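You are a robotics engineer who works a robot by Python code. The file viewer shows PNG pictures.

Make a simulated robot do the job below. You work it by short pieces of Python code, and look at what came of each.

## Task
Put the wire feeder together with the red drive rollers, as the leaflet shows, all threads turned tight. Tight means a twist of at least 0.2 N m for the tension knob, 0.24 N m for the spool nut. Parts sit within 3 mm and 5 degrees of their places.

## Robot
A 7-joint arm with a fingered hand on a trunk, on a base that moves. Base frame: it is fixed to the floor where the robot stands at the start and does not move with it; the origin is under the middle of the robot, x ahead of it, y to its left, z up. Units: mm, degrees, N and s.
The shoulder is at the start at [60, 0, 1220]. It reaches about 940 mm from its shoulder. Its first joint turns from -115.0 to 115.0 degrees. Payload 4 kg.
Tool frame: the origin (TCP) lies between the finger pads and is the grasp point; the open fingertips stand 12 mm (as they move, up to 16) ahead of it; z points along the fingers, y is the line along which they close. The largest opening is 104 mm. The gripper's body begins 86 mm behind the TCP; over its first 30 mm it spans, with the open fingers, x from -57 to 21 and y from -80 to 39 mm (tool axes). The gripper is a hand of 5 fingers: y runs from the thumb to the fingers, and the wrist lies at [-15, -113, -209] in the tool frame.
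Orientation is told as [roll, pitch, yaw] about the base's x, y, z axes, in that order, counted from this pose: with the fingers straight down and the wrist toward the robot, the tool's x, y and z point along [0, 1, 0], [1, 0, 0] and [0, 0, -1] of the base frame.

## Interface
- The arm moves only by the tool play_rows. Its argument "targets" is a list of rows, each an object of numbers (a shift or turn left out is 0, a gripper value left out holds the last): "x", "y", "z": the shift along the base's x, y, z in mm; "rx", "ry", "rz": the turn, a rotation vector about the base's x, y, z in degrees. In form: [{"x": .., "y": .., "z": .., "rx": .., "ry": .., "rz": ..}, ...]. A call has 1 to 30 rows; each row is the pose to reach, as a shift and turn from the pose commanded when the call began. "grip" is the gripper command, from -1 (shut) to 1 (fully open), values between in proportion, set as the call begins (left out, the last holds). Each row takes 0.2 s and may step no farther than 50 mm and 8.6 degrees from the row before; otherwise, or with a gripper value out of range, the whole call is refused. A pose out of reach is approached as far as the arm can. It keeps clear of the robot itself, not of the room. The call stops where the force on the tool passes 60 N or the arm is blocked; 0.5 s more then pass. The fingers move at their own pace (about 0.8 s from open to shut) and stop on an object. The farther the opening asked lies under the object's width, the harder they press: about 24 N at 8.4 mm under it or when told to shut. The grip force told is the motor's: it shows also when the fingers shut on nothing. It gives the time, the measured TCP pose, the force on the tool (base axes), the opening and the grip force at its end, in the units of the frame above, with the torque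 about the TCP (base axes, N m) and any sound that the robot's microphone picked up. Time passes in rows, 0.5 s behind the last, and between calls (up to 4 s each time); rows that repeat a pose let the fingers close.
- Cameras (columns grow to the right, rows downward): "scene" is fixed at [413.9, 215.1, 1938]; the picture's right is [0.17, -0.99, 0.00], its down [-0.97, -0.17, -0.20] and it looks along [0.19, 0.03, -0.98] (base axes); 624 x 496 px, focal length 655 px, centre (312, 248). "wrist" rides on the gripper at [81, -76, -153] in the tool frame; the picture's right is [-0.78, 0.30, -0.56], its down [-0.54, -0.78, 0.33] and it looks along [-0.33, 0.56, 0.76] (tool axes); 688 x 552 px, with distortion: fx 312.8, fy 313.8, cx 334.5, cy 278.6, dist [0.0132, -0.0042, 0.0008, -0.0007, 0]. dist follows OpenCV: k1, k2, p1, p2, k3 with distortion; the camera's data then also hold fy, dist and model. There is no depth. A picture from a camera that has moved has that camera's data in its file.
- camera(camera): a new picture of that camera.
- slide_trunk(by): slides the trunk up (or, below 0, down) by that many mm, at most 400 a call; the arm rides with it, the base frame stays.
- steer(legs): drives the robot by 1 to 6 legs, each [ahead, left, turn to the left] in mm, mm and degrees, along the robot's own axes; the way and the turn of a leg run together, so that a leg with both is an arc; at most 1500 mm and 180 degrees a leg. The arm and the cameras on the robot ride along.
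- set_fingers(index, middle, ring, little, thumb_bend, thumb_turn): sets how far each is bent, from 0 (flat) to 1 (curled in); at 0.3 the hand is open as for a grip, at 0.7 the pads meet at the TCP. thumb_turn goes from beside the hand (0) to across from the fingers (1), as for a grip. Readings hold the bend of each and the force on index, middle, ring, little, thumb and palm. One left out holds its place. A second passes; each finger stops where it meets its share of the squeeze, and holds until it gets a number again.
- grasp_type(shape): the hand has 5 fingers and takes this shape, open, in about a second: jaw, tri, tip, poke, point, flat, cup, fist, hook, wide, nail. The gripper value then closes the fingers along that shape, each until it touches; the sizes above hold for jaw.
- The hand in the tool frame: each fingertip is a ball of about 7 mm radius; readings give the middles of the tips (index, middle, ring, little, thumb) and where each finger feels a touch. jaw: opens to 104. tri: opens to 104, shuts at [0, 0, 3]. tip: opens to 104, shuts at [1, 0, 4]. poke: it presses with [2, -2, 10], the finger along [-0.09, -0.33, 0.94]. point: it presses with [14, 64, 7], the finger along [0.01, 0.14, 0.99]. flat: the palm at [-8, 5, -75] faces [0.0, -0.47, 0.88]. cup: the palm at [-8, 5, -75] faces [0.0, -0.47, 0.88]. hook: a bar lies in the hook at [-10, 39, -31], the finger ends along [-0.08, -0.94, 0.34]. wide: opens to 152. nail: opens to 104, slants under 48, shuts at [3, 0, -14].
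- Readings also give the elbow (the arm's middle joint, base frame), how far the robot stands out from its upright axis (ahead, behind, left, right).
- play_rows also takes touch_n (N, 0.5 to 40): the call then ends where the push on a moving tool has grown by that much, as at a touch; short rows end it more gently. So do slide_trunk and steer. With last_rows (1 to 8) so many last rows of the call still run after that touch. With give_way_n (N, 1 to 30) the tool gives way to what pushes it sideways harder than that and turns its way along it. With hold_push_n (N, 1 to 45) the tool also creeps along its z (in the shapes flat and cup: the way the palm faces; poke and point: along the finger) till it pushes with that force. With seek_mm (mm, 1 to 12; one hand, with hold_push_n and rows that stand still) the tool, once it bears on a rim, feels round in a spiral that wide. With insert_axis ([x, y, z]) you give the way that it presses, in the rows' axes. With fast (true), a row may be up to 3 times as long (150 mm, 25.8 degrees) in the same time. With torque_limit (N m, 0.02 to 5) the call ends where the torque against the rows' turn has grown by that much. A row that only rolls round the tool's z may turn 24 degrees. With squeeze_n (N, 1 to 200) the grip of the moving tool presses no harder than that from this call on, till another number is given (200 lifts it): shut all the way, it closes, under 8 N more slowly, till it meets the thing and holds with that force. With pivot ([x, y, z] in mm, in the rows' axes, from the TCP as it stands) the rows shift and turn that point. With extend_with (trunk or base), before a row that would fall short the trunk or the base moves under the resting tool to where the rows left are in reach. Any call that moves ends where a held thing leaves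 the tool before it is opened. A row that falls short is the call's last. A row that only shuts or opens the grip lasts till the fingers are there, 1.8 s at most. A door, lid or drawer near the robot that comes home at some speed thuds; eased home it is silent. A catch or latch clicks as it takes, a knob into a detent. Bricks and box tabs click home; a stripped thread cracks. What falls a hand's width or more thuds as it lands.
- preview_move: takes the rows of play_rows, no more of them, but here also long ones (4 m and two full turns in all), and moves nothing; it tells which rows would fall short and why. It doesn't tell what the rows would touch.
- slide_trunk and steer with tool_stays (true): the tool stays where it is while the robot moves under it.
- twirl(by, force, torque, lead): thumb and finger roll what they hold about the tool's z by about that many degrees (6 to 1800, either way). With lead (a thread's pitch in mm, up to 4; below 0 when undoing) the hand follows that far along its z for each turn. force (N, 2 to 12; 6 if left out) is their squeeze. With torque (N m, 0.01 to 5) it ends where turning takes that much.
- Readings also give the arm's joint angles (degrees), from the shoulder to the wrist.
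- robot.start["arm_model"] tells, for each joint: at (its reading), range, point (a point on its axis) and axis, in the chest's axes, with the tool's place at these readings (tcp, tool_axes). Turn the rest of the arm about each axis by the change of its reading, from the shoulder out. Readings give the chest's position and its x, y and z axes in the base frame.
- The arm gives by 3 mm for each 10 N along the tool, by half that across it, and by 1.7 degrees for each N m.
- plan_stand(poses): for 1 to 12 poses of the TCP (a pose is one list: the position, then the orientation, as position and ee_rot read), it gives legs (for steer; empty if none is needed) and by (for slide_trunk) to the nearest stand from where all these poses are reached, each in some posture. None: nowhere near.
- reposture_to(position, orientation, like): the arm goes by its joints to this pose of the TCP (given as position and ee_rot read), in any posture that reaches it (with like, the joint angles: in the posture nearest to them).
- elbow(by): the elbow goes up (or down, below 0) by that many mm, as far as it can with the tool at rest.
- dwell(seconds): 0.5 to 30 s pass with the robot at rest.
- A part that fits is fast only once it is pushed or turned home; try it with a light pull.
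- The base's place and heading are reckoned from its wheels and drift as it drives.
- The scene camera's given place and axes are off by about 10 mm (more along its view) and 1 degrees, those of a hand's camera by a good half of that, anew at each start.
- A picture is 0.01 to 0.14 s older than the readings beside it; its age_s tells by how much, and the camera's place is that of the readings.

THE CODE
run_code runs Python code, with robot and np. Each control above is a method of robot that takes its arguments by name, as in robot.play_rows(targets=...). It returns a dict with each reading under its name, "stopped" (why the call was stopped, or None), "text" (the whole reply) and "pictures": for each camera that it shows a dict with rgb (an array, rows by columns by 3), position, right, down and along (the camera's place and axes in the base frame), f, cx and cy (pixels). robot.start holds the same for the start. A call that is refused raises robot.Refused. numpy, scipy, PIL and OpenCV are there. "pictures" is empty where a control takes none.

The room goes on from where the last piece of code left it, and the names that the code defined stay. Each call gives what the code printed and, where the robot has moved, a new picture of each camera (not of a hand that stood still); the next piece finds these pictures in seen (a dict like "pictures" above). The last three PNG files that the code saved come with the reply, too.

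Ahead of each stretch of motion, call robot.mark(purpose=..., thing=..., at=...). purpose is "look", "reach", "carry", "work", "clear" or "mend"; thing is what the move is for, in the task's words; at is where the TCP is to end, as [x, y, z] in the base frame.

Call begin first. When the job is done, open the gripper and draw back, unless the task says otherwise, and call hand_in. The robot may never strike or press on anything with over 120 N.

Request:
begin()

```text
The code runs in /workdir/runs/start0.
t: 0.0
position: [473.7, 83.3, 1219.5]
ee_rot: [-0.1, 0.1, 0.0]
force: [0.0, 0.5, -0.1]
ft_torque: [-0.02, 0.02, 0.04]
width: 103.7
gripper_force: 0.0
shape: jaw
bend: [0.3, 0.3, 0.3, 0.3, 0.3, 0.97]
finger forces: [0.0, 0.0, 0.1, 0.1, 0.0, 0.0]
fingertips: [[6.0, 58.3, 3.6], [-11.0, 58.5, 3.5], [-28.8, 58.4, 0.0], [-43.2, 56.9, -18.8], [-0.6, -59.3, 2.3]]
joint angles: [-12.1, -2.3, 0.6, 116.0, -14.9, 30.9, 23.1]
elbow: [44.3, -2.3, 1574.0]
trunk travel left (down, up): [-800.0, 190.0]
robot x, y, heading: [0.0, 1.0, 0.1]
stands out: [549.0, 276.0, 276.0, 276.0]
chest position: [0.8, 2.0, 1220.8]
chest axes: [[1.0, 0.0, -0.0007], [0.0, 1.0, -0.0008], [0.0007, 0.0008, 1.0]]
at 0 s; pictures: scene, wrist
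```

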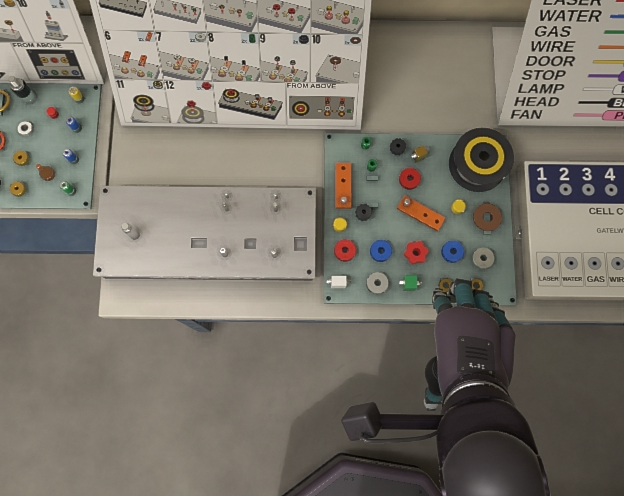

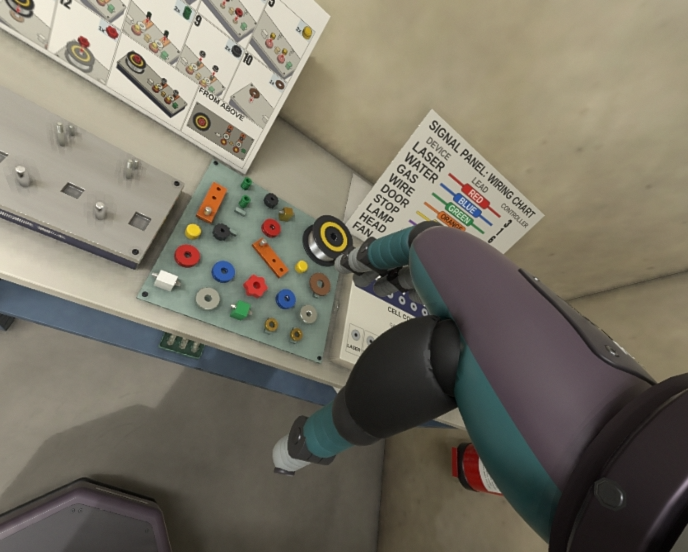

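```python
from PIL import Image
import cv2, json
S=robot.start
print(S.keys())
for k,p in S['pictures'].items():
    print(k,{a:(b if a!='rgb' else b.shape) for a,b in p.items()})
print(S['arm_model'])
def crop(p,box,sc,name):
    im=Image.fromarray(p['rgb'] if isinstance(p,dict) else p).crop(box)
    im=im.resize((int(im.width*sc),int(im.height*sc)),Image.LANCZOS); im.save(name)
crop(S['pictures']['scene'],(95,0,385,140),5,'a.png')
crop(S['pictures']['scene'],(315,120,530,315),6,'b.png')
crop(S['pictures']['wrist'],(0,0,360,380),4,'c.png')
```

```text
dict_keys(['stopped', 'text', 't', 'position', 'ee_rot', 'force', 'ft_torque', 'width', 'gripper_force', 'shape', 'bend', 'finger forces', 'fingertips', 'joint angles', 'elbow', 'trunk travel left (down, up)', 'robot x, y, heading', 'stands out', 'chest position', 'chest axes', 'pictures', 'arm_model'])
scene {'position': array([ 413.9,  215.1, 1938. ]), 'right': array([ 0.1687, -0.9857,  0.    ]), 'down': array([-0.9667, -0.1655, -0.1951]), 'along': array([ 0.1923,  0.0329, -0.9808]), 'f': 655.1, 'cx': 312.0, 'cy': 248.0, 'age_s': 0.086, 'rgb': (496, 624, 3)}
wrist {'position': array([ 397. ,  165.5, 1371.4]), 'right': array([ 0.2955, -0.7756,  0.5579]), 'down': array([-0.777 , -0.5349, -0.3321]), 'along': array([ 0.5559, -0.3353, -0.7607]), 'f': 312.8, 'cx': 334.5, 'cy': 278.6, 'fy': 313.8, 'dist': array([ 0.0132, -0.0042,  0.0008, -0.0007,  0.    ]), 'model': 'radial', 'age_s': 0.044, 'rgb': (552, 688, 3)}
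{'at': [-12.11, -2.32, 0.57, 116.01, -14.89, 30.85, 23.06], 'range': [[-112.0, 112.0], [-18.0, 155.0], [-147.0, 147.0], [2.0, 152.0], [-164.0, 164.0], [-115.0, 115.0], [-172.0, 172.0]], 'point': [[59.2, -0.9, -99.8], [59.2, -1.0, 0.2], [54.9, -1.9, 105.1], [45.0, -4.2, 349.9], [145.1, 18.3, 305.0], [357.9, 66.2, 209.5], [400.0, 66.2, 153.7]], 'axis': [[0.0007, 0.0008, -1.0], [-0.2097, 0.9778, 0.0006], [-0.0403, -0.0093, 0.9991], [-0.2195, 0.9756, 0.0002], [0.8938, 0.2012, -0.4009], [-0.3127, 0.9203, -0.2352], [0.6023, 0.0006, -0.7982]], 'slides': [False, False, False, False, False, False, False], 'tcp': [471.5, 81.4, 0.4], 'tool_axes': [[0.0, 1.0, 0.0008], [1.0, 0.0, 0.0007], [0.0007, 0.0008, -1.0]]}
at 0 s; pictures: a.png, b.png, c.png
```

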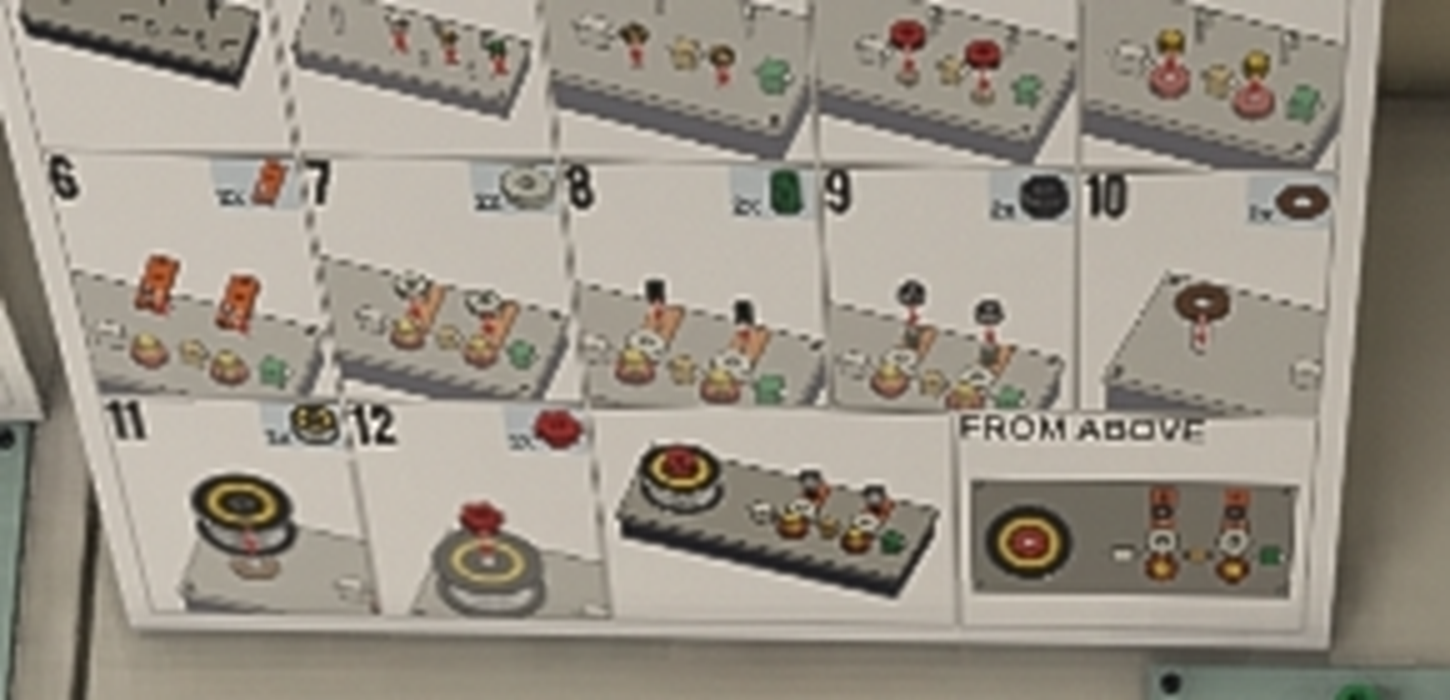

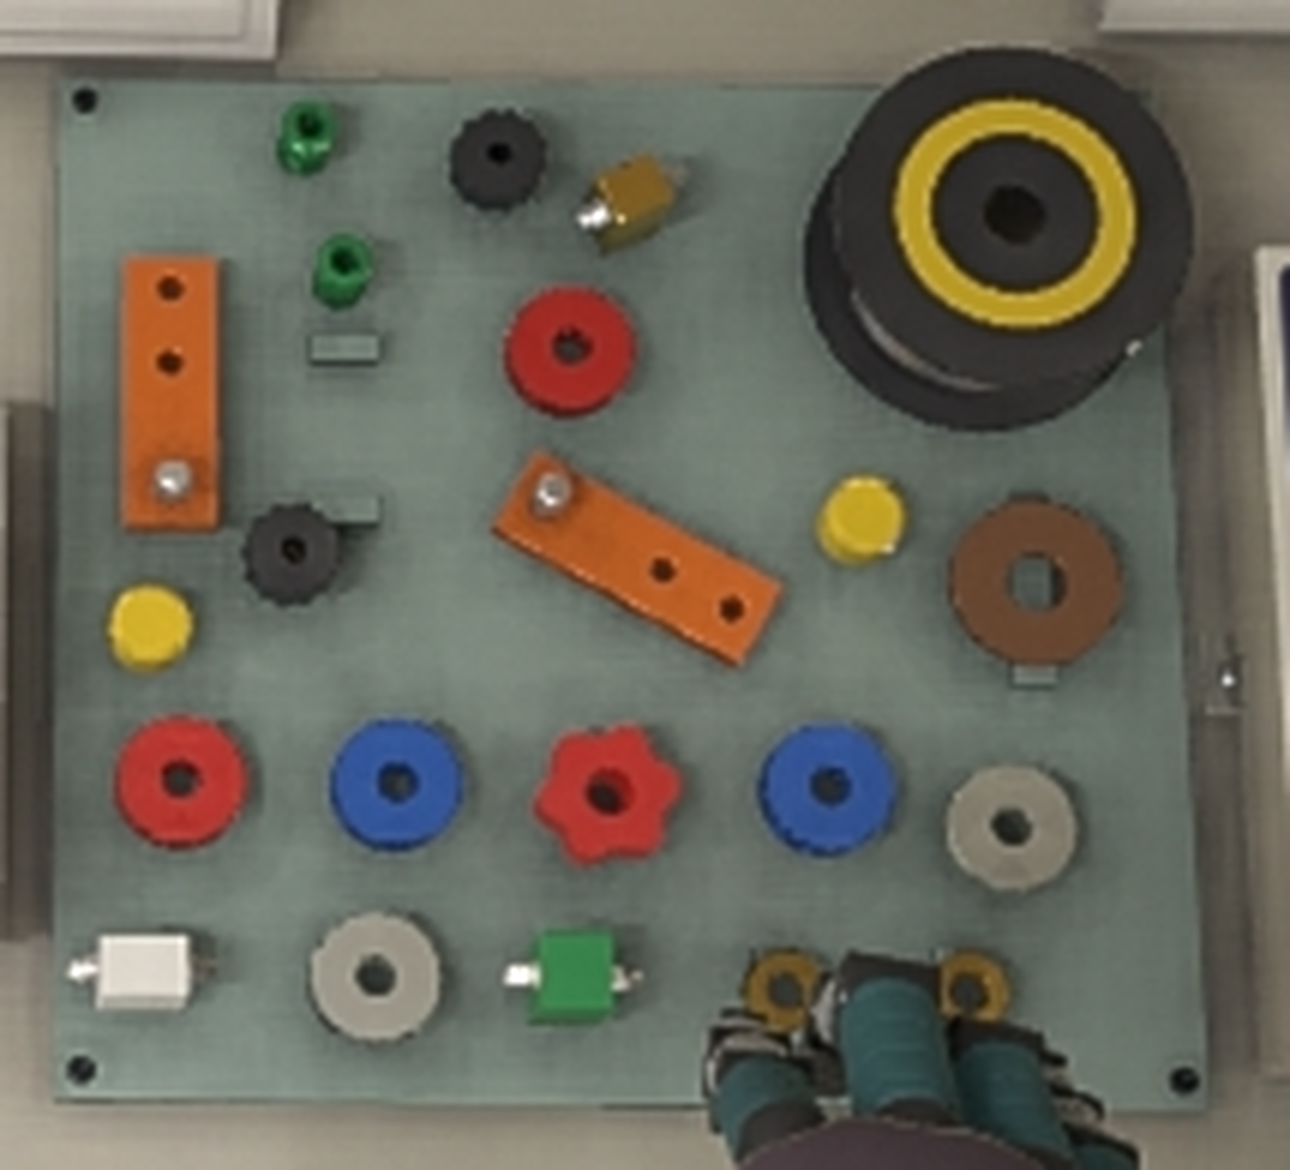

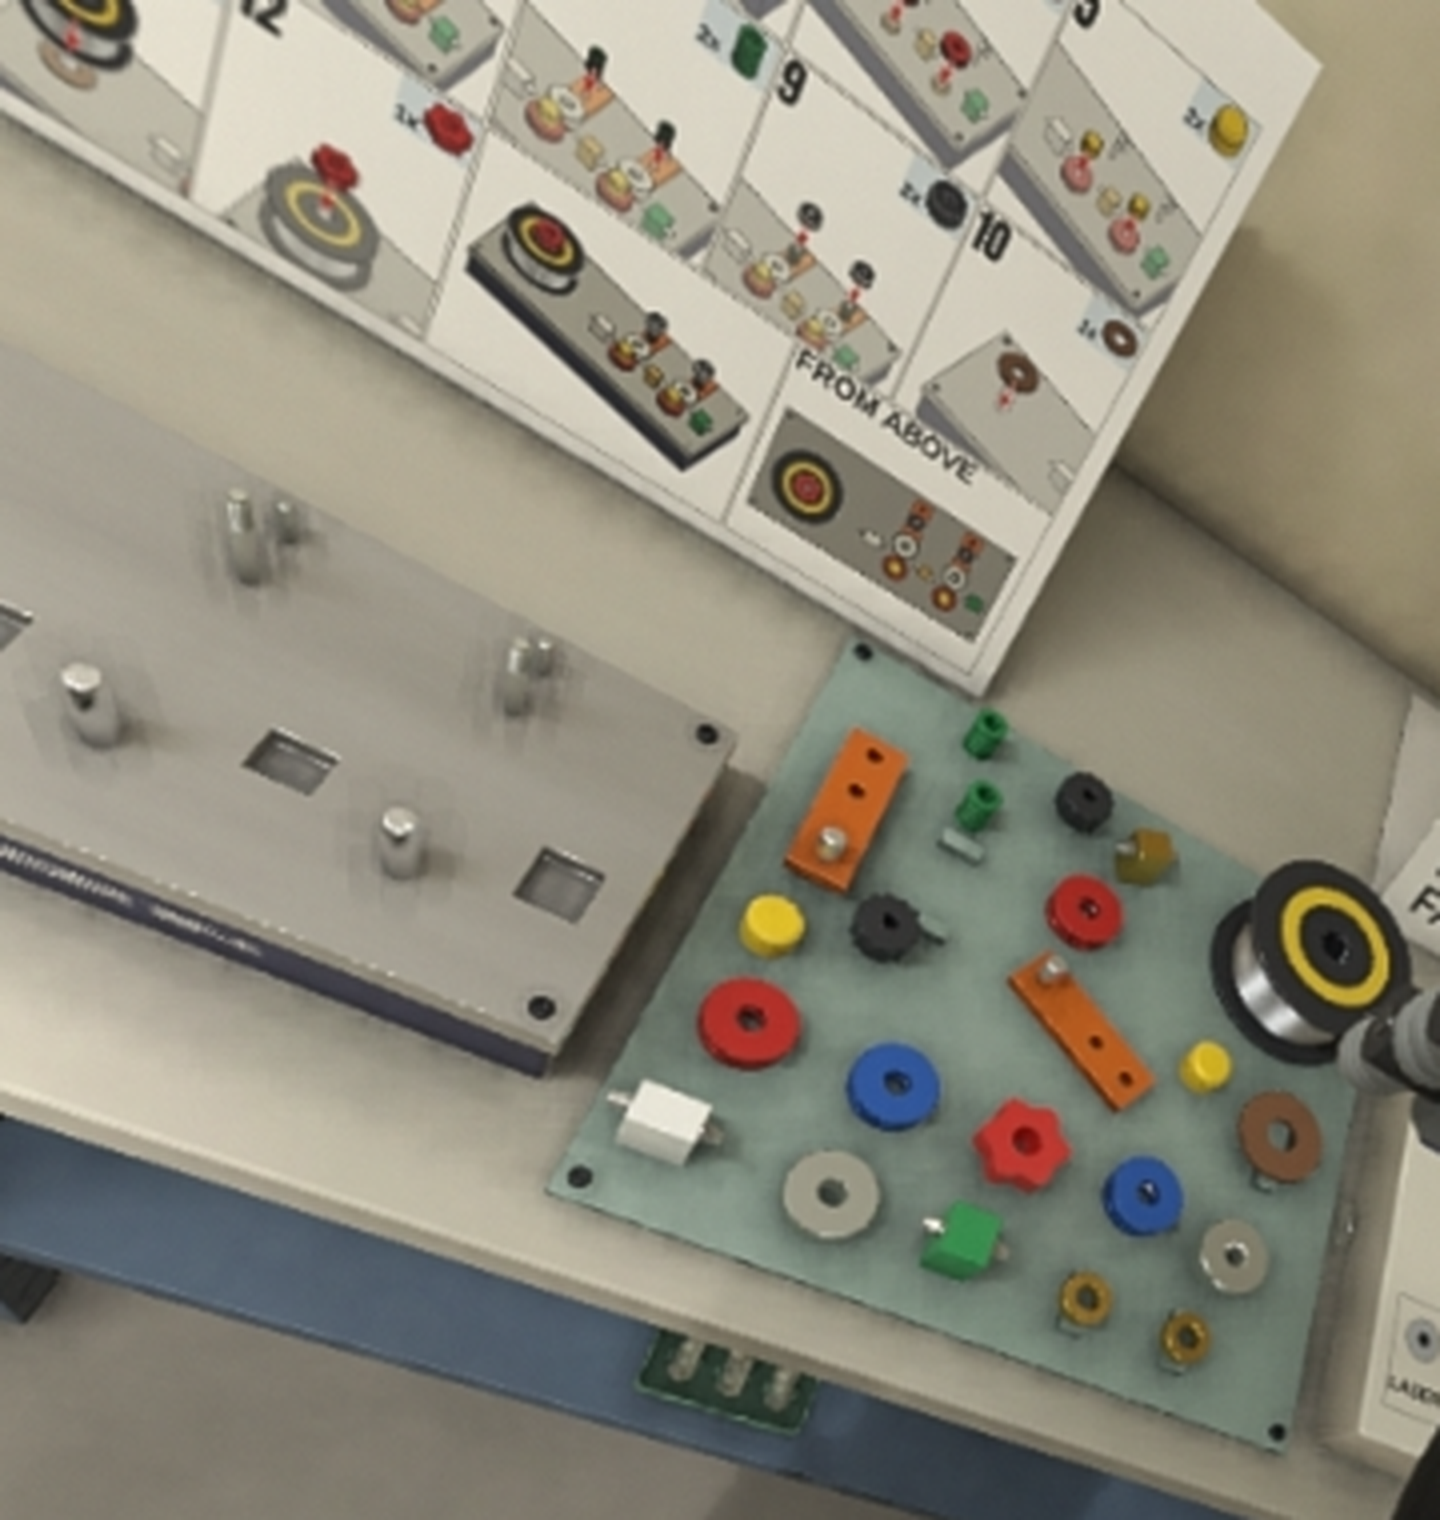

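```python
from scipy.spatial.transform import Rotation as Rot
def camR(p): 
    M=np.array([p['right'],p['down'],p['along']],float).T
    U,_,Vt=np.linalg.svd(M); return U@Vt
def ray(p,uv):
    u,v=uv
    if 'dist' in p:
        K=np.array([[p['f'],0,p['cx']],[0,p['fy'],p['cy']],[0,0,1]])
        x,y=cv2.undistortPoints(np.array([[[u,v]]],float),K,np.array(p['dist'],float))[0,0]
    else: x,y=(u-p['cx'])/p['f'],(v-p['cy'])/p['f']
    d=camR(p)@np.array([x,y,1.]); return np.array(p['position'],float),d/np.linalg.norm(d)
def proj(p,X):
    X=np.atleast_2d(np.array(X,float)); c=(X-p['position'])@camR(p)
    x=c[:,0]/c[:,2]; y=c[:,1]/c[:,2]
    if 'dist' in p:
        k1,k2,p1,p2,k3=p['dist']; r2=x*x+y*y; f=1+k1*r2+k2*r2*r2
        x,y=x*f+2*p1*x*y+p2*(r2+2*x*x), y*f+p1*(r2+2*y*y)+2*p2*x*y
    return np.c_[x*p['f']+p['cx'],y*p.get('fy',p['f'])+p['cy']]
def onz(p,uv,z):
    o,d=ray(p,uv); return o+d*(z-o[2])/d[2]
def tri(obs):
    A=np.zeros((3,3));b=np.zeros(3)
    for p,uv in obs:
        o,d=ray(p,uv); M=np.eye(3)-np.outer(d,d); A+=M;b+=M@o
    X=np.linalg.solve(A,b)
    return X,[np.round(proj(p,X)[0]-uv,1) for p,uv in obs]
s0=S['pictures']['scene'];w0=S['pictures']['wrist']
np.set_printoptions(precision=1,suppress=True,linewidth=160)
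B=lambda x,y:(315+x/6-.5,120+y/6-.5)
C=lambda x,y:(x/4-.5,y/4-.5)
pts={'trayFL':(B(85,100),C(863,652)),'trayNL':(B(81,1070),C(580,1176)),'trayNR':(B(1184,1080),C(1277,1432)),
'spooltop':(B(1015,212),C(1334,945)),'red1':(B(180,779),C(751,1018)),'star':(B(606,792),C(1026,1141)),
'plateNR':((310,274),C(541,1007)),'plateFR':((311,192),C(707,734)),'leafBR':((361,129),C(981,695)),'pin1':((223.5,250),C(81,680)),'pin2':((273.5,251),C(398,822))}
for k,(a,b) in pts.items(): print(k,*tri([(s0,a),(w0,b)]))
crop(s0,(85,175,325,290),6,'a.png')
crop(s0,(0,0,624,496),2,'b.png')
```

```text
trayFL [816.4 255.3 883.4] [array([-0.1,  0. ]), array([0., 0.])]
trayNL [542.2 211.3 897.5] [array([-0.1,  0. ]), array([0.2, 0. ])]
trayNR [595.6 -85.1 867.3] [array([-0.9, -1. ]), array([0.5, 1.1])]
spooltop [815.    0.3 916.8] [array([-0.9, -0.3]), array([0.5, 0.5])]
red1 [624.3 198.4 898.2] [array([-0.4,  0.1]), array([0.4, 0.1])]
star [640.5  85.3 898. ] [array([-0.7, -0.2]), array([0.6, 0.4])]
plateNR [567.5 244.8 947.1] [array([-0.2,  0.1]), array([0.3, 0. ])]
plateFR [701.4 267.2 926.9] [array([-0.8,  0.2]), array([0.9, 0.2])]
leafBR [837.8 204.1 884.4] [array([-0.6,  0. ]), array([0.5, 0.3])]
pin1 [580.8 381.  954.7] [array([ 0., -0.]), array([-0.,  0.])]
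pin2 [592.1 305.1 955.6] [array([ 0.1, -0.1]), array([-0.2, -0. ])]
at 0 s; pictures: a.png, b.png
```

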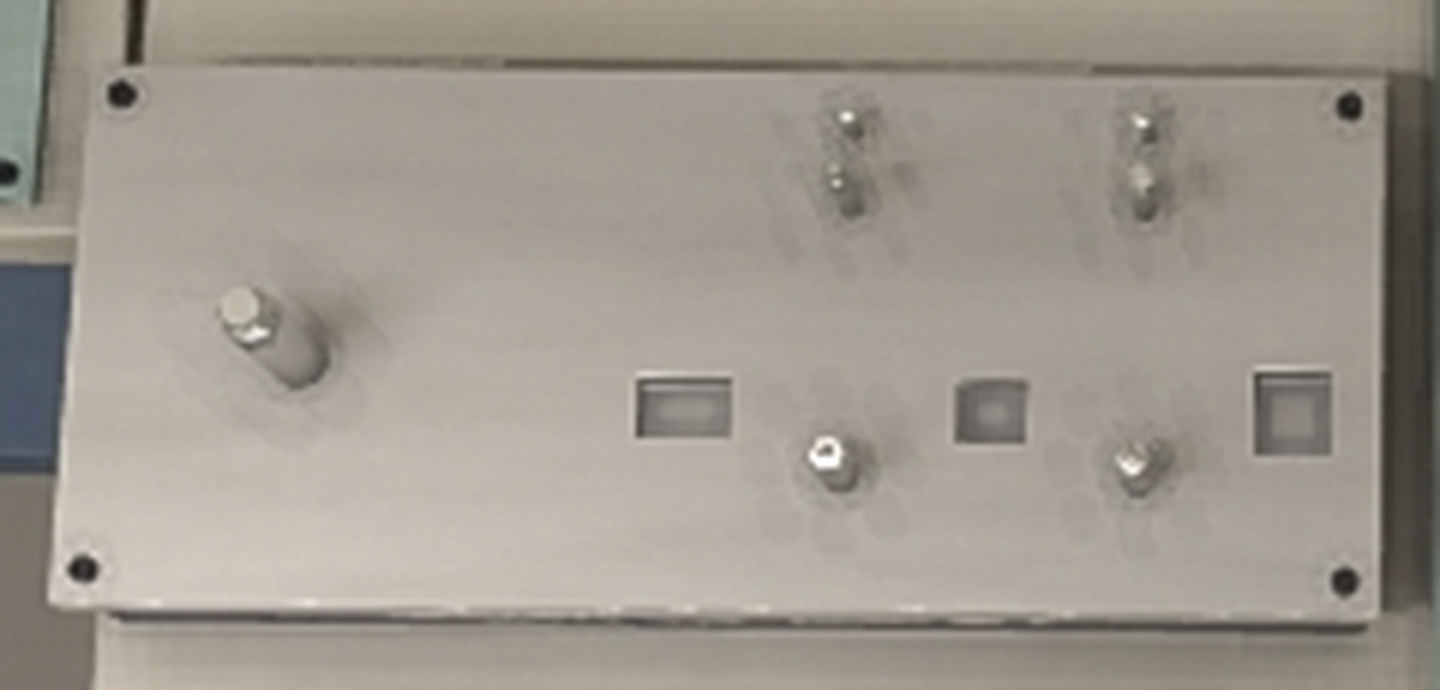

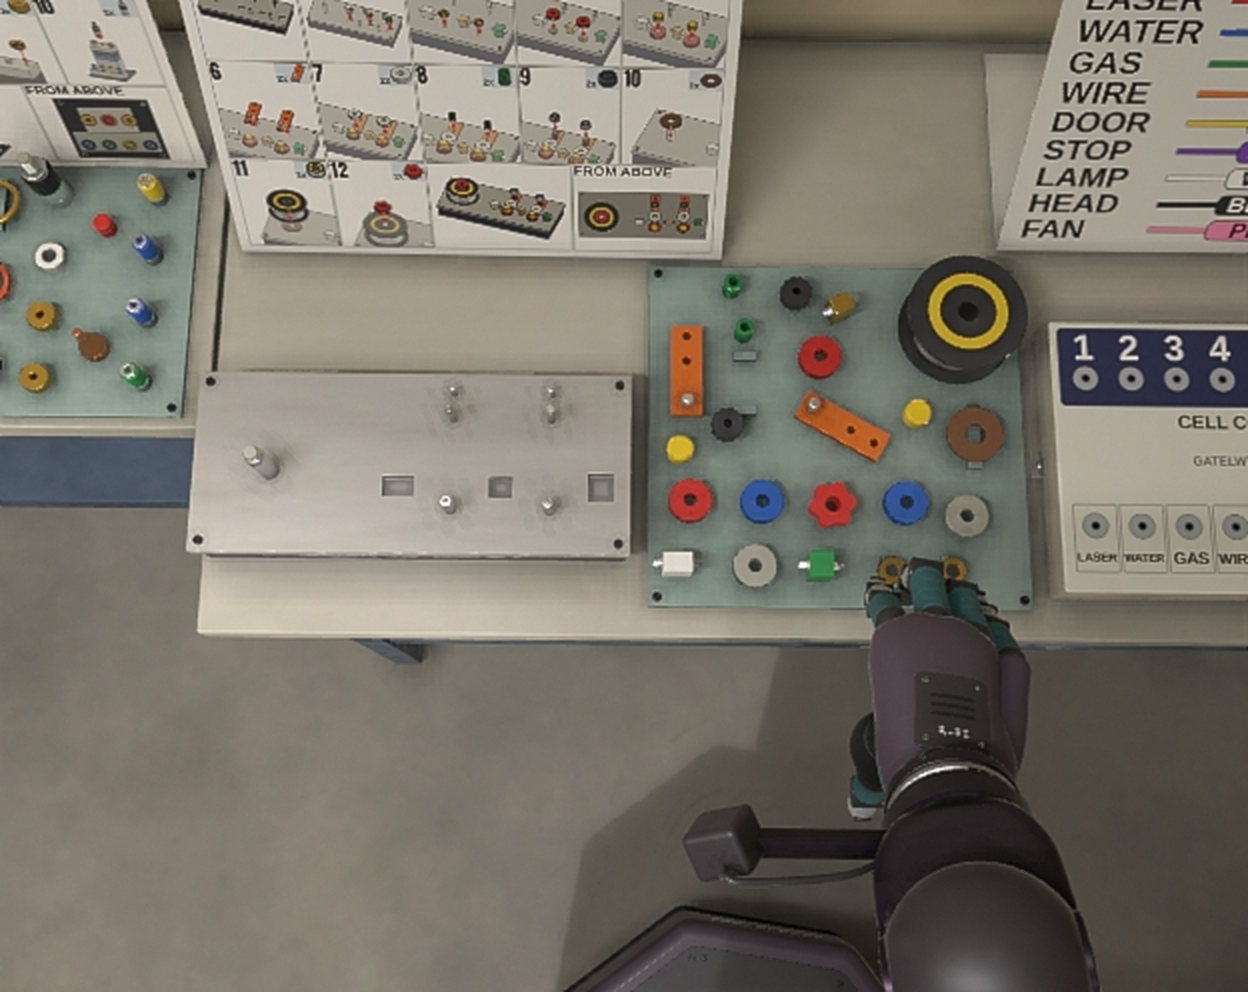

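```python
R0=np.array([[0,1,0],[1,0,0],[0,0,-1]],float).T
def Rof(e): return Rot.from_euler('xyz',e,degrees=True).as_matrix()@R0
def eof(R): return Rot.from_matrix(R@R0.T).as_euler('xyz',degrees=True)
Bp={'white':(145,970),'green':(572,975),'brass':(633,200),'wash1':(785,990),'wash2':(968,990),'red1':(180,779),'red2':(570,347),'cap1':(150,622),'cap2':(865,517),
'arm1':(171,390),'arm2':(640,556),'grey1':(375,974),'grey2':(1011,824),'spr1':(310,125),'spr2':(344,261),'knob1':(293,549),'knob2':(499,152),'disc':(1035,582),'spool':(1015,212),'star':(606,792)}
for k,v in Bp.items(): print(k,onz(s0,B(*v),900 if k!='spool' else 940))
A_=lambda x,y:(85+x/6-.5,175+y/6-.5)
Ap={'spindle':(303,362),'pw':(685,408),'pb':(992,412),'pg':(1293,414),'sh1':(840,475),'sh2':(1138,478),'st1':(851,205),'st2':(1146,207),'pv1':(853,130),'pv2':(1146,133)}
for k,v in Ap.items(): print(k,onz(s0,A_(*v),925))
bl=onz(s0,(121,126),885);br=onz(s0,(361,129),885);print(bl,br)
o,d=ray(w0,(330,16)); n=(br-bl)/np.linalg.norm(br-bl); t=(br-o)@n/(d@n); print('top right',o+t*d)
poses=[[830,190,895,0,0,10],[815,0,930,0,0,10],[580,0,895,0,0,10],[580,550,1000,0,0,10],[730,215,895,0,0,-80],[660,390,940,0,0,-80],[810,110,900,0,0,40]]
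print(robot.plan_stand(poses=poses)['text'])
for p in poses+[[730,215,895,0,0,100],[660,390,940,0,0,100],[700,90,895,0,0,-15]]:
    rv=Rot.from_matrix(Rof(p[3:])@Rof(S['ee_rot']).T).as_rotvec(degrees=True)
    d=np.array(p[:3])-S['position']
    print(p,robot.preview_move(targets=[dict(x=d[0],y=d[1],z=d[2],rx=rv[0],ry=rv[1],rz=rv[2])])['text'])
```

```text
white [571.3 198.8 900. ]
green [589.2  86.4 900. ]
brass [806.8 100.1 900. ]
wash1 [594.8  29.9 900. ]
wash2 [603.  -18.1 900. ]
red1 [624.1 197.8 900. ]
red2 [761.8 111.3 900. ]
cap1 [665.6 212.8 900. ]
cap2 [727.5  25.3 900. ]
arm1 [731.2 217.6 900. ]
arm2 [706.3  84.2 900. ]
grey1 [580.6 138.2 900. ]
grey2 [649.6 -24.1 900. ]
spr1 [813.4 191.7 900. ]
spr2 [775.8 176.4 900. ]
knob1 [692.3 177.7 900. ]
knob2 [814.4 138.7 900. ]
disc [717.2 -22.6 900. ]
spool [805.5   3.7 940. ]
star [639.9  84.3 900. ]
spindle [586.2 528.8 925. ]
pw [591.1 427.  925. ]
pb [603.6 347.2 925. ]
pg [616.5 269.  925. ]
sh1 [580.3 383.3 925. ]
sh2 [592.7 306.1 925. ]
st1 [652.5 394.6 925. ]
st2 [665.2 317.2 925. ]
pv1 [672.9 398.1 925. ]
pv2 [685.3 320.8 925. ]
[774.2 606.6 885. ] [837.8 203.1 885. ]
top right [ 956.9  221.9 1141.6]
legs: [[150.0, 150.0, 0.0]]
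by: 0.0
[830, 190, 895, 0, 0, 10] every row is in reach
fingertips at the last pose, as now bent (base frame): [[885.0, 205.0, 893.0], [889.0, 188.0, 891.0], [892.0, 172.0, 895.0], [892.0, 157.0, 914.0], [771.0, 179.0, 893.0]]
[815, 0, 930, 0, 0, 10] every row is in reach
fingertips at the last pose, as now bent (base frame): [[870.0, 15.0, 928.0], [874.0, -2.0, 926.0], [877.0, -18.0, 930.0], [877.0, -33.0, 949.0], [756.0, -11.0, 928.0]]
[580, 0, 895, 0, 0, 10] every row is in reach
fingertips at the last pose, as now bent (base frame): [[635.0, 15.0, 893.0], [639.0, -2.0, 891.0], [642.0, -18.0, 895.0], [642.0, -33.0, 914.0], [521.0, -11.0, 893.0]]
[580, 550, 1000, 0, 0, 10] every row is in reach
fingertips at the last pose, as now bent (base frame): [[635.0, 565.0, 998.0], [639.0, 548.0, 996.0], [642.0, 532.0, 1000.0], [642.0, 517.0, 1019.0], [521.0, 539.0, 998.0]]
[730, 215, 895, 0, 0, -80] would fall short: row 1 (row 1: joint 4 at its end (1 is at the shoulder); short by 18.0 mm and 3.0 degrees; no clear posture reaches the last pose from here; it does with the base 100.0 mm ahead and 0.0 to the left; it does with the tool turned by [25.0, -17.0, 0.0] degrees about the base axes; with extend_with the robot looks for a place from which the rows are in reach)
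fingertips at the last pose, as now bent (base frame): [[745.0, 158.0, 893.0], [728.0, 154.0, 891.0], [711.0, 151.0, 895.0], [696.0, 150.0, 914.0], [718.0, 272.0, 893.0]]
[660, 390, 940, 0, 0, -80] would fall short: row 1 (row 1: joint 4 at its end (1 is at the shoulder); short by 49.0 mm and 9.0 degrees; no clear posture reaches the last pose from here; it does with the base 200.0 mm ahead and 0.0 to the left; it does with the tool turned by [25.0, -17.0, 0.0] degrees about the base axes; with extend_with the robot looks for a place from which the rows are in reach)
fingertips at the last pose, as now bent (base frame): [[675.0, 333.0, 938.0], [658.0, 329.0, 936.0], [641.0, 326.0, 940.0], [626.0, 325.0, 959.0], [648.0, 447.0, 938.0]]
[810, 110, 900, 0, 0, 40] every row is in reach
fingertips at the last pose, as now bent (base frame): [[849.0, 151.0, 898.0], [861.0, 139.0, 896.0], [872.0, 126.0, 900.0], [880.0, 113.0, 919.0], [763.0, 71.0, 898.0]]
[730, 215, 895, 0, 0, 100] would fall short: row 1 (row 1: joint 4 at its end (1 is at the shoulder); short by 17.0 mm and 4.0 degrees; no clear posture reaches the last pose from here; it does with the base 100.0 mm ahead and 0.0 to the left; it does with the tool turned by [5.0, -30.0, 0.0] degrees about the base axes; with extend_with the robot looks for a place from which the rows are in reach)
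fingertips at the last pose, as now bent (base frame): [[713.0, 270.0, 893.0], [729.0, 274.0, 891.0], [746.0, 277.0, 895.0], [761.0, 278.0, 914.0], [739.0, 156.0, 893.0]]
[660, 390, 940, 0, 0, 100] every row is in reach
fingertips at the last pose, as now bent (base frame): [[643.0, 445.0, 938.0], [659.0, 449.0, 936.0], [676.0, 452.0, 940.0], [691.0, 453.0, 959.0], [669.0, 331.0, 938.0]]
[700, 90, 895, 0, 0, -15] every row is in reach
fingertips at the last pose, as now bent (base frame): [[756.0, 80.0, 893.0], [753.0, 63.0, 891.0], [748.0, 47.0, 895.0], [743.0, 33.0, 914.0], [642.0, 104.0, 893.0]]
at 0 s; pictures: scene, wrist
```

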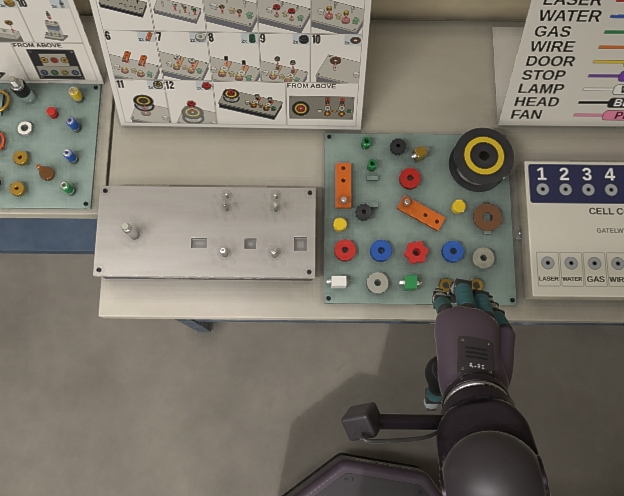

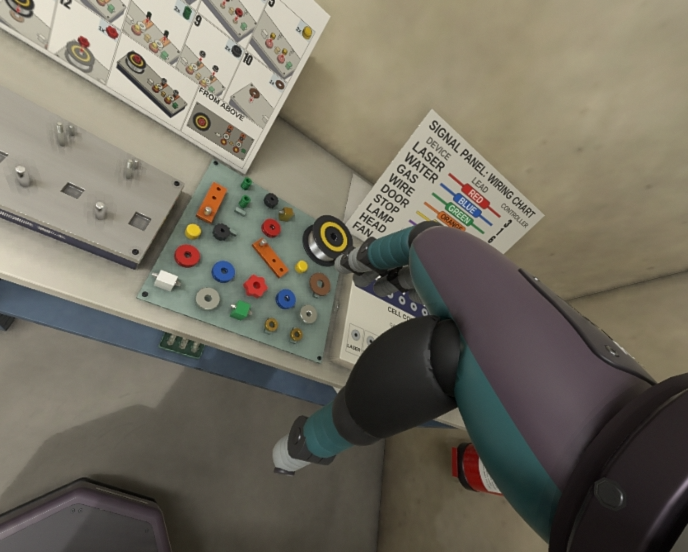

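```python
poses=[[815,190,890,0,0,10],[806,0,930,0,0,10],[600,-20,890,0,0,10],[586,530,1030,0,0,10],[731,217,890,0,0,100],[731,217,1000,0,0,100],[650,395,1000,0,0,100],[807,100,890,0,0,42],[706,84,890,0,0,-23],[571,199,890,0,0,10],[815,139,890,0,0,50],[660,390,980,0,0,-20]]
print(robot.plan_stand(poses=poses)['text'])
for uv in [(100,317),(324,320),(520,322),(620,323)]: print(onz(s0,uv,880))
for uv in [(340,455),(420,470),(285,492),(210,331)]: print('low',onz(s0,uv,300),onz(s0,uv,0))
AM=S['arm_model']
def fk(q):
    T=np.eye(4)
    pts=[]
    for i in range(7):
        a=np.array(AM['axis'][i]);a/=np.linalg.norm(a);p=np.array(AM['point'][i])
        R=Rot.from_rotvec(a*np.radians(q[i]-AM['at'][i])).as_matrix()
        pts.append(T[:3,:3]@p+T[:3,3])
        M=np.eye(4);M[:3,:3]=R;M[:3,3]=p-R@p;T=T@M
    return T[:3,:3]@np.array(AM['tcp'])+T[:3,3],T[:3,:3]@np.array(AM['tool_axes']).T,pts
from scipy.optimize import least_squares
lo=np.array(AM['range'])[:,0];hi=np.array(AM['range'])[:,1]
def ik(P,e,chest,q0=None,hd=0):
    Rh=Rot.from_euler('z',hd,degrees=True).as_matrix()
    Rt=Rh.T@Rof(e);Pt=Rh.T@(np.array(P)-chest)
    q0=np.array(AM['at']) if q0 is None else q0
    def f(q):
        p,R,_=fk(q); return np.r_[p-Pt,200*Rot.from_matrix(R@Rt.T).as_rotvec(),0.01*(q-q0)]
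    r=least_squares(f,q0,bounds=(lo,hi)); return r.x,np.linalg.norm(r.fun[:6])
for ch in [(100,100,1220),(130,150,1220)]:
    print(ch)
    for p in poses: 
        q,e=ik(p[:3],p[3:],np.array(ch)); print(p,q,round(e,1))
```

```text
legs: [[150.0, 75.0, 0.0]]
by: 0.0
[451.8 568.5 880. ]
[508.  211.6 880. ]
[ 558.1 -100.1  880. ]
[ 583.7 -258.9  880. ]
low [247.4 118.4 300. ] [216.9 100.7   0. ]
low [245.7 -75.4 300. ] [ 214.9 -128.6    0. ]
low [142.2 233.6 300. ] [ 92.5 237.    0. ]
low [484.8 484.6 300. ] [497.8 533.9   0. ]
(100, 100, 1220)
[815, 190, 890, 0, 0, 10] [ -1.8  66.2   6.7  73.  -21.8   4.5  13.6] 0.0
[806, 0, 930, 0, 0, 10] [ -1.8  64.8 -26.6  73.8 -94.8 -31.   94.9] 0.0
[600, -20, 890, 0, 0, 10] [ 28.   51.8   3.6 113.3 -50.1 -23.9  16.1] 0.0
[586, 530, 1030, 0, 0, 10] [-65.6  46.4 -21.   86.9 -25.7  23.3  65.9] 0.0
[731, 217, 890, 0, 0, 100] [ -14.1   76.6  -28.6   55.9 -110.9  -75.3   49.9] 0.0
[731, 217, 1000, 0, 0, 100] [ 18.9  68.2  42.6  59.9  -2.7  64.7 -96.6] 0.0
[650, 395, 1000, 0, 0, 100] [  7.8  65.2  49.6  74.4  -9.7  46.5 -77.1] 0.0
[807, 100, 890, 0, 0, 42] [ -4.9  72.5 -25.4  64.4 -97.2 -46.2  77.5] 0.0
[706, 84, 890, 0, 0, -23] [-20.9  59.3 -24.1  99.3   4.7  -7.3  32. ] 0.0
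[571, 199, 890, 0, 0, 10] [-20.1  50.2  -8.4 123.3  -4.6 -30.1  11.6] 0.0
[815, 139, 890, 0, 0, 50] [ -7.9  75.1 -27.4  59.  -98.6 -50.8  77.8] 0.0
[660, 390, 980, 0, 0, -20] [-60.5  54.2 -31.5  88.4 -18.3  25.8  80. ] 0.0
(130, 150, 1220)
[815, 190, 890, 0, 0, 10] [  5.4  63.    9.2  81.4 -26.   -0.2  12.1] 0.0
[806, 0, 930, 0, 0, 10] [  5.   62.6 -23.9  77.5 -93.8 -32.6  86.5] 0.0
[600, -20, 890, 0, 0, 10] [ 34.8  51.6   0.9 113.6 -62.7 -27.4  21.6] 0.0
[586, 530, 1030, 0, 0, 10] [-72.7  41.6 -29.9  99.8 -20.8  15.8  63. ] 0.0
[731, 217, 890, 0, 0, 100] [  -9.9   72.5  -26.2   65.  -114.3  -73.9   42.4] 0.0
[731, 217, 1000, 0, 0, 100] [ 27.3  65.2  44.4  68.7  -3.8  63.2 -99.8] 0.0
[650, 395, 1000, 0, 0, 100] [ 17.6  62.6  53.3  85.5 -12.4  43.6 -78. ] 0.0
[807, 100, 890, 0, 0, 42] [  0.6  69.8 -23.4  70.1 -97.5 -47.5  69.9] 0.0
[706, 84, 890, 0, 0, -23] [-11.   56.2 -19.3 105.1   1.8 -13.4  26. ] 0.0
[571, 199, 890, 0, 0, 10] [-10.   49.5  -6.8 129.5 -11.5 -36.4   8.8] 0.0
[815, 139, 890, 0, 0, 50] [ -2.8  71.7 -24.8  66.  -99.3 -51.5  69.7] 0.0
[660, 390, 980, 0, 0, -20] [-65.6  51.6 -39.1 100.5 -10.2  17.2  72.9] 0.0
at 0 s; pictures: scene, wrist
```

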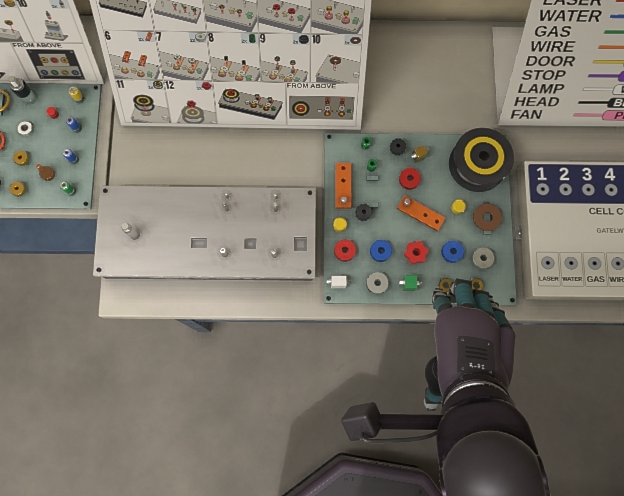

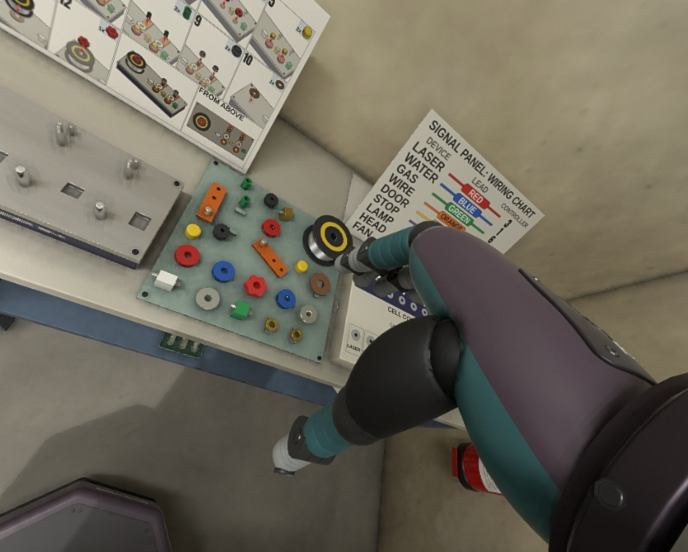

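```python
import pickle
LOG=[]
ST={'r':S}
def show(r,keys=('t','position','ee_rot','force','ft_torque','width','gripper_force','finger forces','stopped')):
    print({k:(np.array(r[k]).tolist() if isinstance(r.get(k),np.ndarray) else r.get(k)) for k in keys})
def keep(r):
    if 'position' in r: ST['r']=r
    return r
robot.mark(purpose='reach',thing='wire feeder parts on the bench',at=[614,203,1220])
r=keep(robot.steer(legs=[[140,120,0]]))
print(r['text'])
r=robot.camera(camera='wrist'); print(r.keys(), r['text'])
```

```text
t: 1.9
position: [618.3, 203.0, 1219.4]
ee_rot: [-0.2, 0.2, 0.0]
force: [0.1, 0.6, -0.5]
ft_torque: [0.03, 0.01, 0.01]
width: 103.7
gripper_force: 0.1
shape: jaw
bend: [0.3, 0.3, 0.3, 0.3, 0.3, 0.97]
finger forces: [0.0, 0.0, 0.0, 0.1, 0.0, 0.1]
fingertips: [[6.0, 58.3, 3.6], [-11.0, 58.5, 3.5], [-28.8, 58.4, 0.0], [-43.2, 56.9, -18.8], [-0.6, -59.3, 2.3]]
joint angles: [-12.1, -2.2, 0.6, 115.9, -14.9, 30.9, 23.1]
elbow: [192.4, 115.4, 1569.2]
trunk travel left (down, up): [-800.0, 190.0]
robot x, y, heading: [146.2, 119.8, 0.2]
stands out: [550.0, 276.0, 276.0, 276.0]
chest position: [146.2, 122.1, 1220.5]
chest axes: [[1.0, 0.0007, -0.0009], [-0.0007, 1.0, -0.001], [0.0009, 0.001, 1.0]]
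dict_keys(['stopped', 'text', 'taken', 'pictures']) taken
at 2 s; pictures: scene, wrist
```

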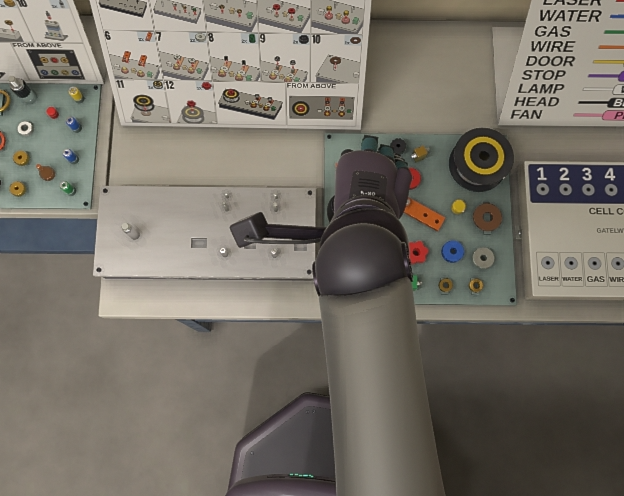

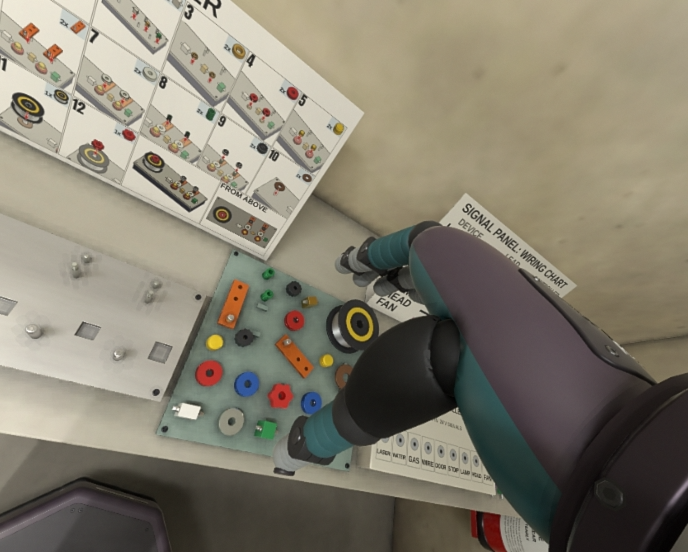

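```python
def snap(name,p=None):
    if p is None: p=robot.camera(camera='wrist')['pictures']['wrist']
    r=ST['r']
    e=dict(p); e['name']=name; e['tcp']=np.array(r['position'],float); e['ee']=np.array(r['ee_rot'],float); e['tips']=np.array(r['fingertips'],float); e['q']=r['joint angles']
    LOG.append(e); return e
w1=snap('w1',seen['wrist'])
s1=seen['scene']
for w,rr in((w0,S),(w1,ST['r'])):
    Rt=Rof(rr['ee_rot']); print(Rt.T@(w['position']-rr['position']), np.round(Rt.T@camR(w),4).tolist())
Rt=Rof(w1['ee']); tC=Rt.T@(w1['position']-w1['tcp']); RC=Rt.T@camR(w1)
def vcam(P,e):
    Rt=Rof(e); R=Rt@RC; p=dict(w1); p['position']=np.array(P)+Rt@tC; p['right'],p['down'],p['along']=R.T; return p
L=[[774,607,885],[838,203,885],[957,222,1142],[893,625,1142],[870,500,1060],[586,529,925],[616,269,925],[660,395,925],[571,199,900]]
for P,e in [([700,400,1060],[0,0,40]),([680,400,1060],[0,0,30]),([690,400,1070],[0,-10,30]),([700,420,1060],[10,-15,25]),([680,400,1060],[0,-15,20]),([700,410,1070],[0,-15,35])]:
    v=vcam(P,e); print(P,e,v['position'],np.round(proj(v,L)).tolist())
crop(w1,(0,0,370,270),4,'a.png')
```

```text
[  81.9  -77.  -151.9] [[-0.7765, -0.5343, -0.334], [0.2945, -0.7764, 0.5572], [-0.557, 0.3343, 0.7602]]
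[  82.   -76.1 -151. ] [[-0.7764, -0.5348, -0.3334], [0.2946, -0.7756, 0.5583], [-0.5571, 0.3353, 0.7597]]
[700, 400, 1060] [0, 0, 40] [ 589.   413.9 1211. ] [[232.0, 187.0], [403.0, 474.0], [694.0, 403.0], [447.0, -8.0], [422.0, 177.0], [45.0, 268.0], [217.0, 598.0], [214.0, 394.0], [179.0, 755.0]]
[680, 400, 1060] [0, 0, 30] [ 573.1  432.9 1211. ] [[215.0, 178.0], [416.0, 426.0], [665.0, 328.0], [415.0, -51.0], [408.0, 149.0], [51.0, 291.0], [276.0, 559.0], [239.0, 386.0], [265.0, 687.0]]
[690, 400, 1070] [0, -10, 30] [ 561.4  420.4 1205.5] [[184.0, 215.0], [401.0, 458.0], [616.0, 332.0], [364.0, 17.0], [371.0, 181.0], [2.0, 330.0], [260.0, 624.0], [213.0, 423.0], [252.0, 798.0]]
[700, 420, 1060] [10, -15, 25] [ 572.1  420.5 1197.7] [[189.0, 265.0], [457.0, 483.0], [665.0, 305.0], [332.0, 42.0], [368.0, 196.0], [17.0, 416.0], [334.0, 715.0], [247.0, 480.0], [361.0, 933.0]]
[680, 400, 1060] [0, -15, 20] [ 546.1  438.5 1186.2] [[147.0, 220.0], [402.0, 427.0], [575.0, 279.0], [317.0, -6.0], [343.0, 164.0], [-28.0, 373.0], [310.0, 609.0], [226.0, 429.0], [330.0, 768.0]]
[700, 410, 1070] [0, -15, 35] [ 560.7  412.6 1196.2] [[187.0, 241.0], [403.0, 507.0], [626.0, 369.0], [368.0, 63.0], [372.0, 211.0], [-14.0, 345.0], [237.0, 709.0], [199.0, 457.0], [218.0, 940.0]]
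at 2 s; pictures: a.png
```

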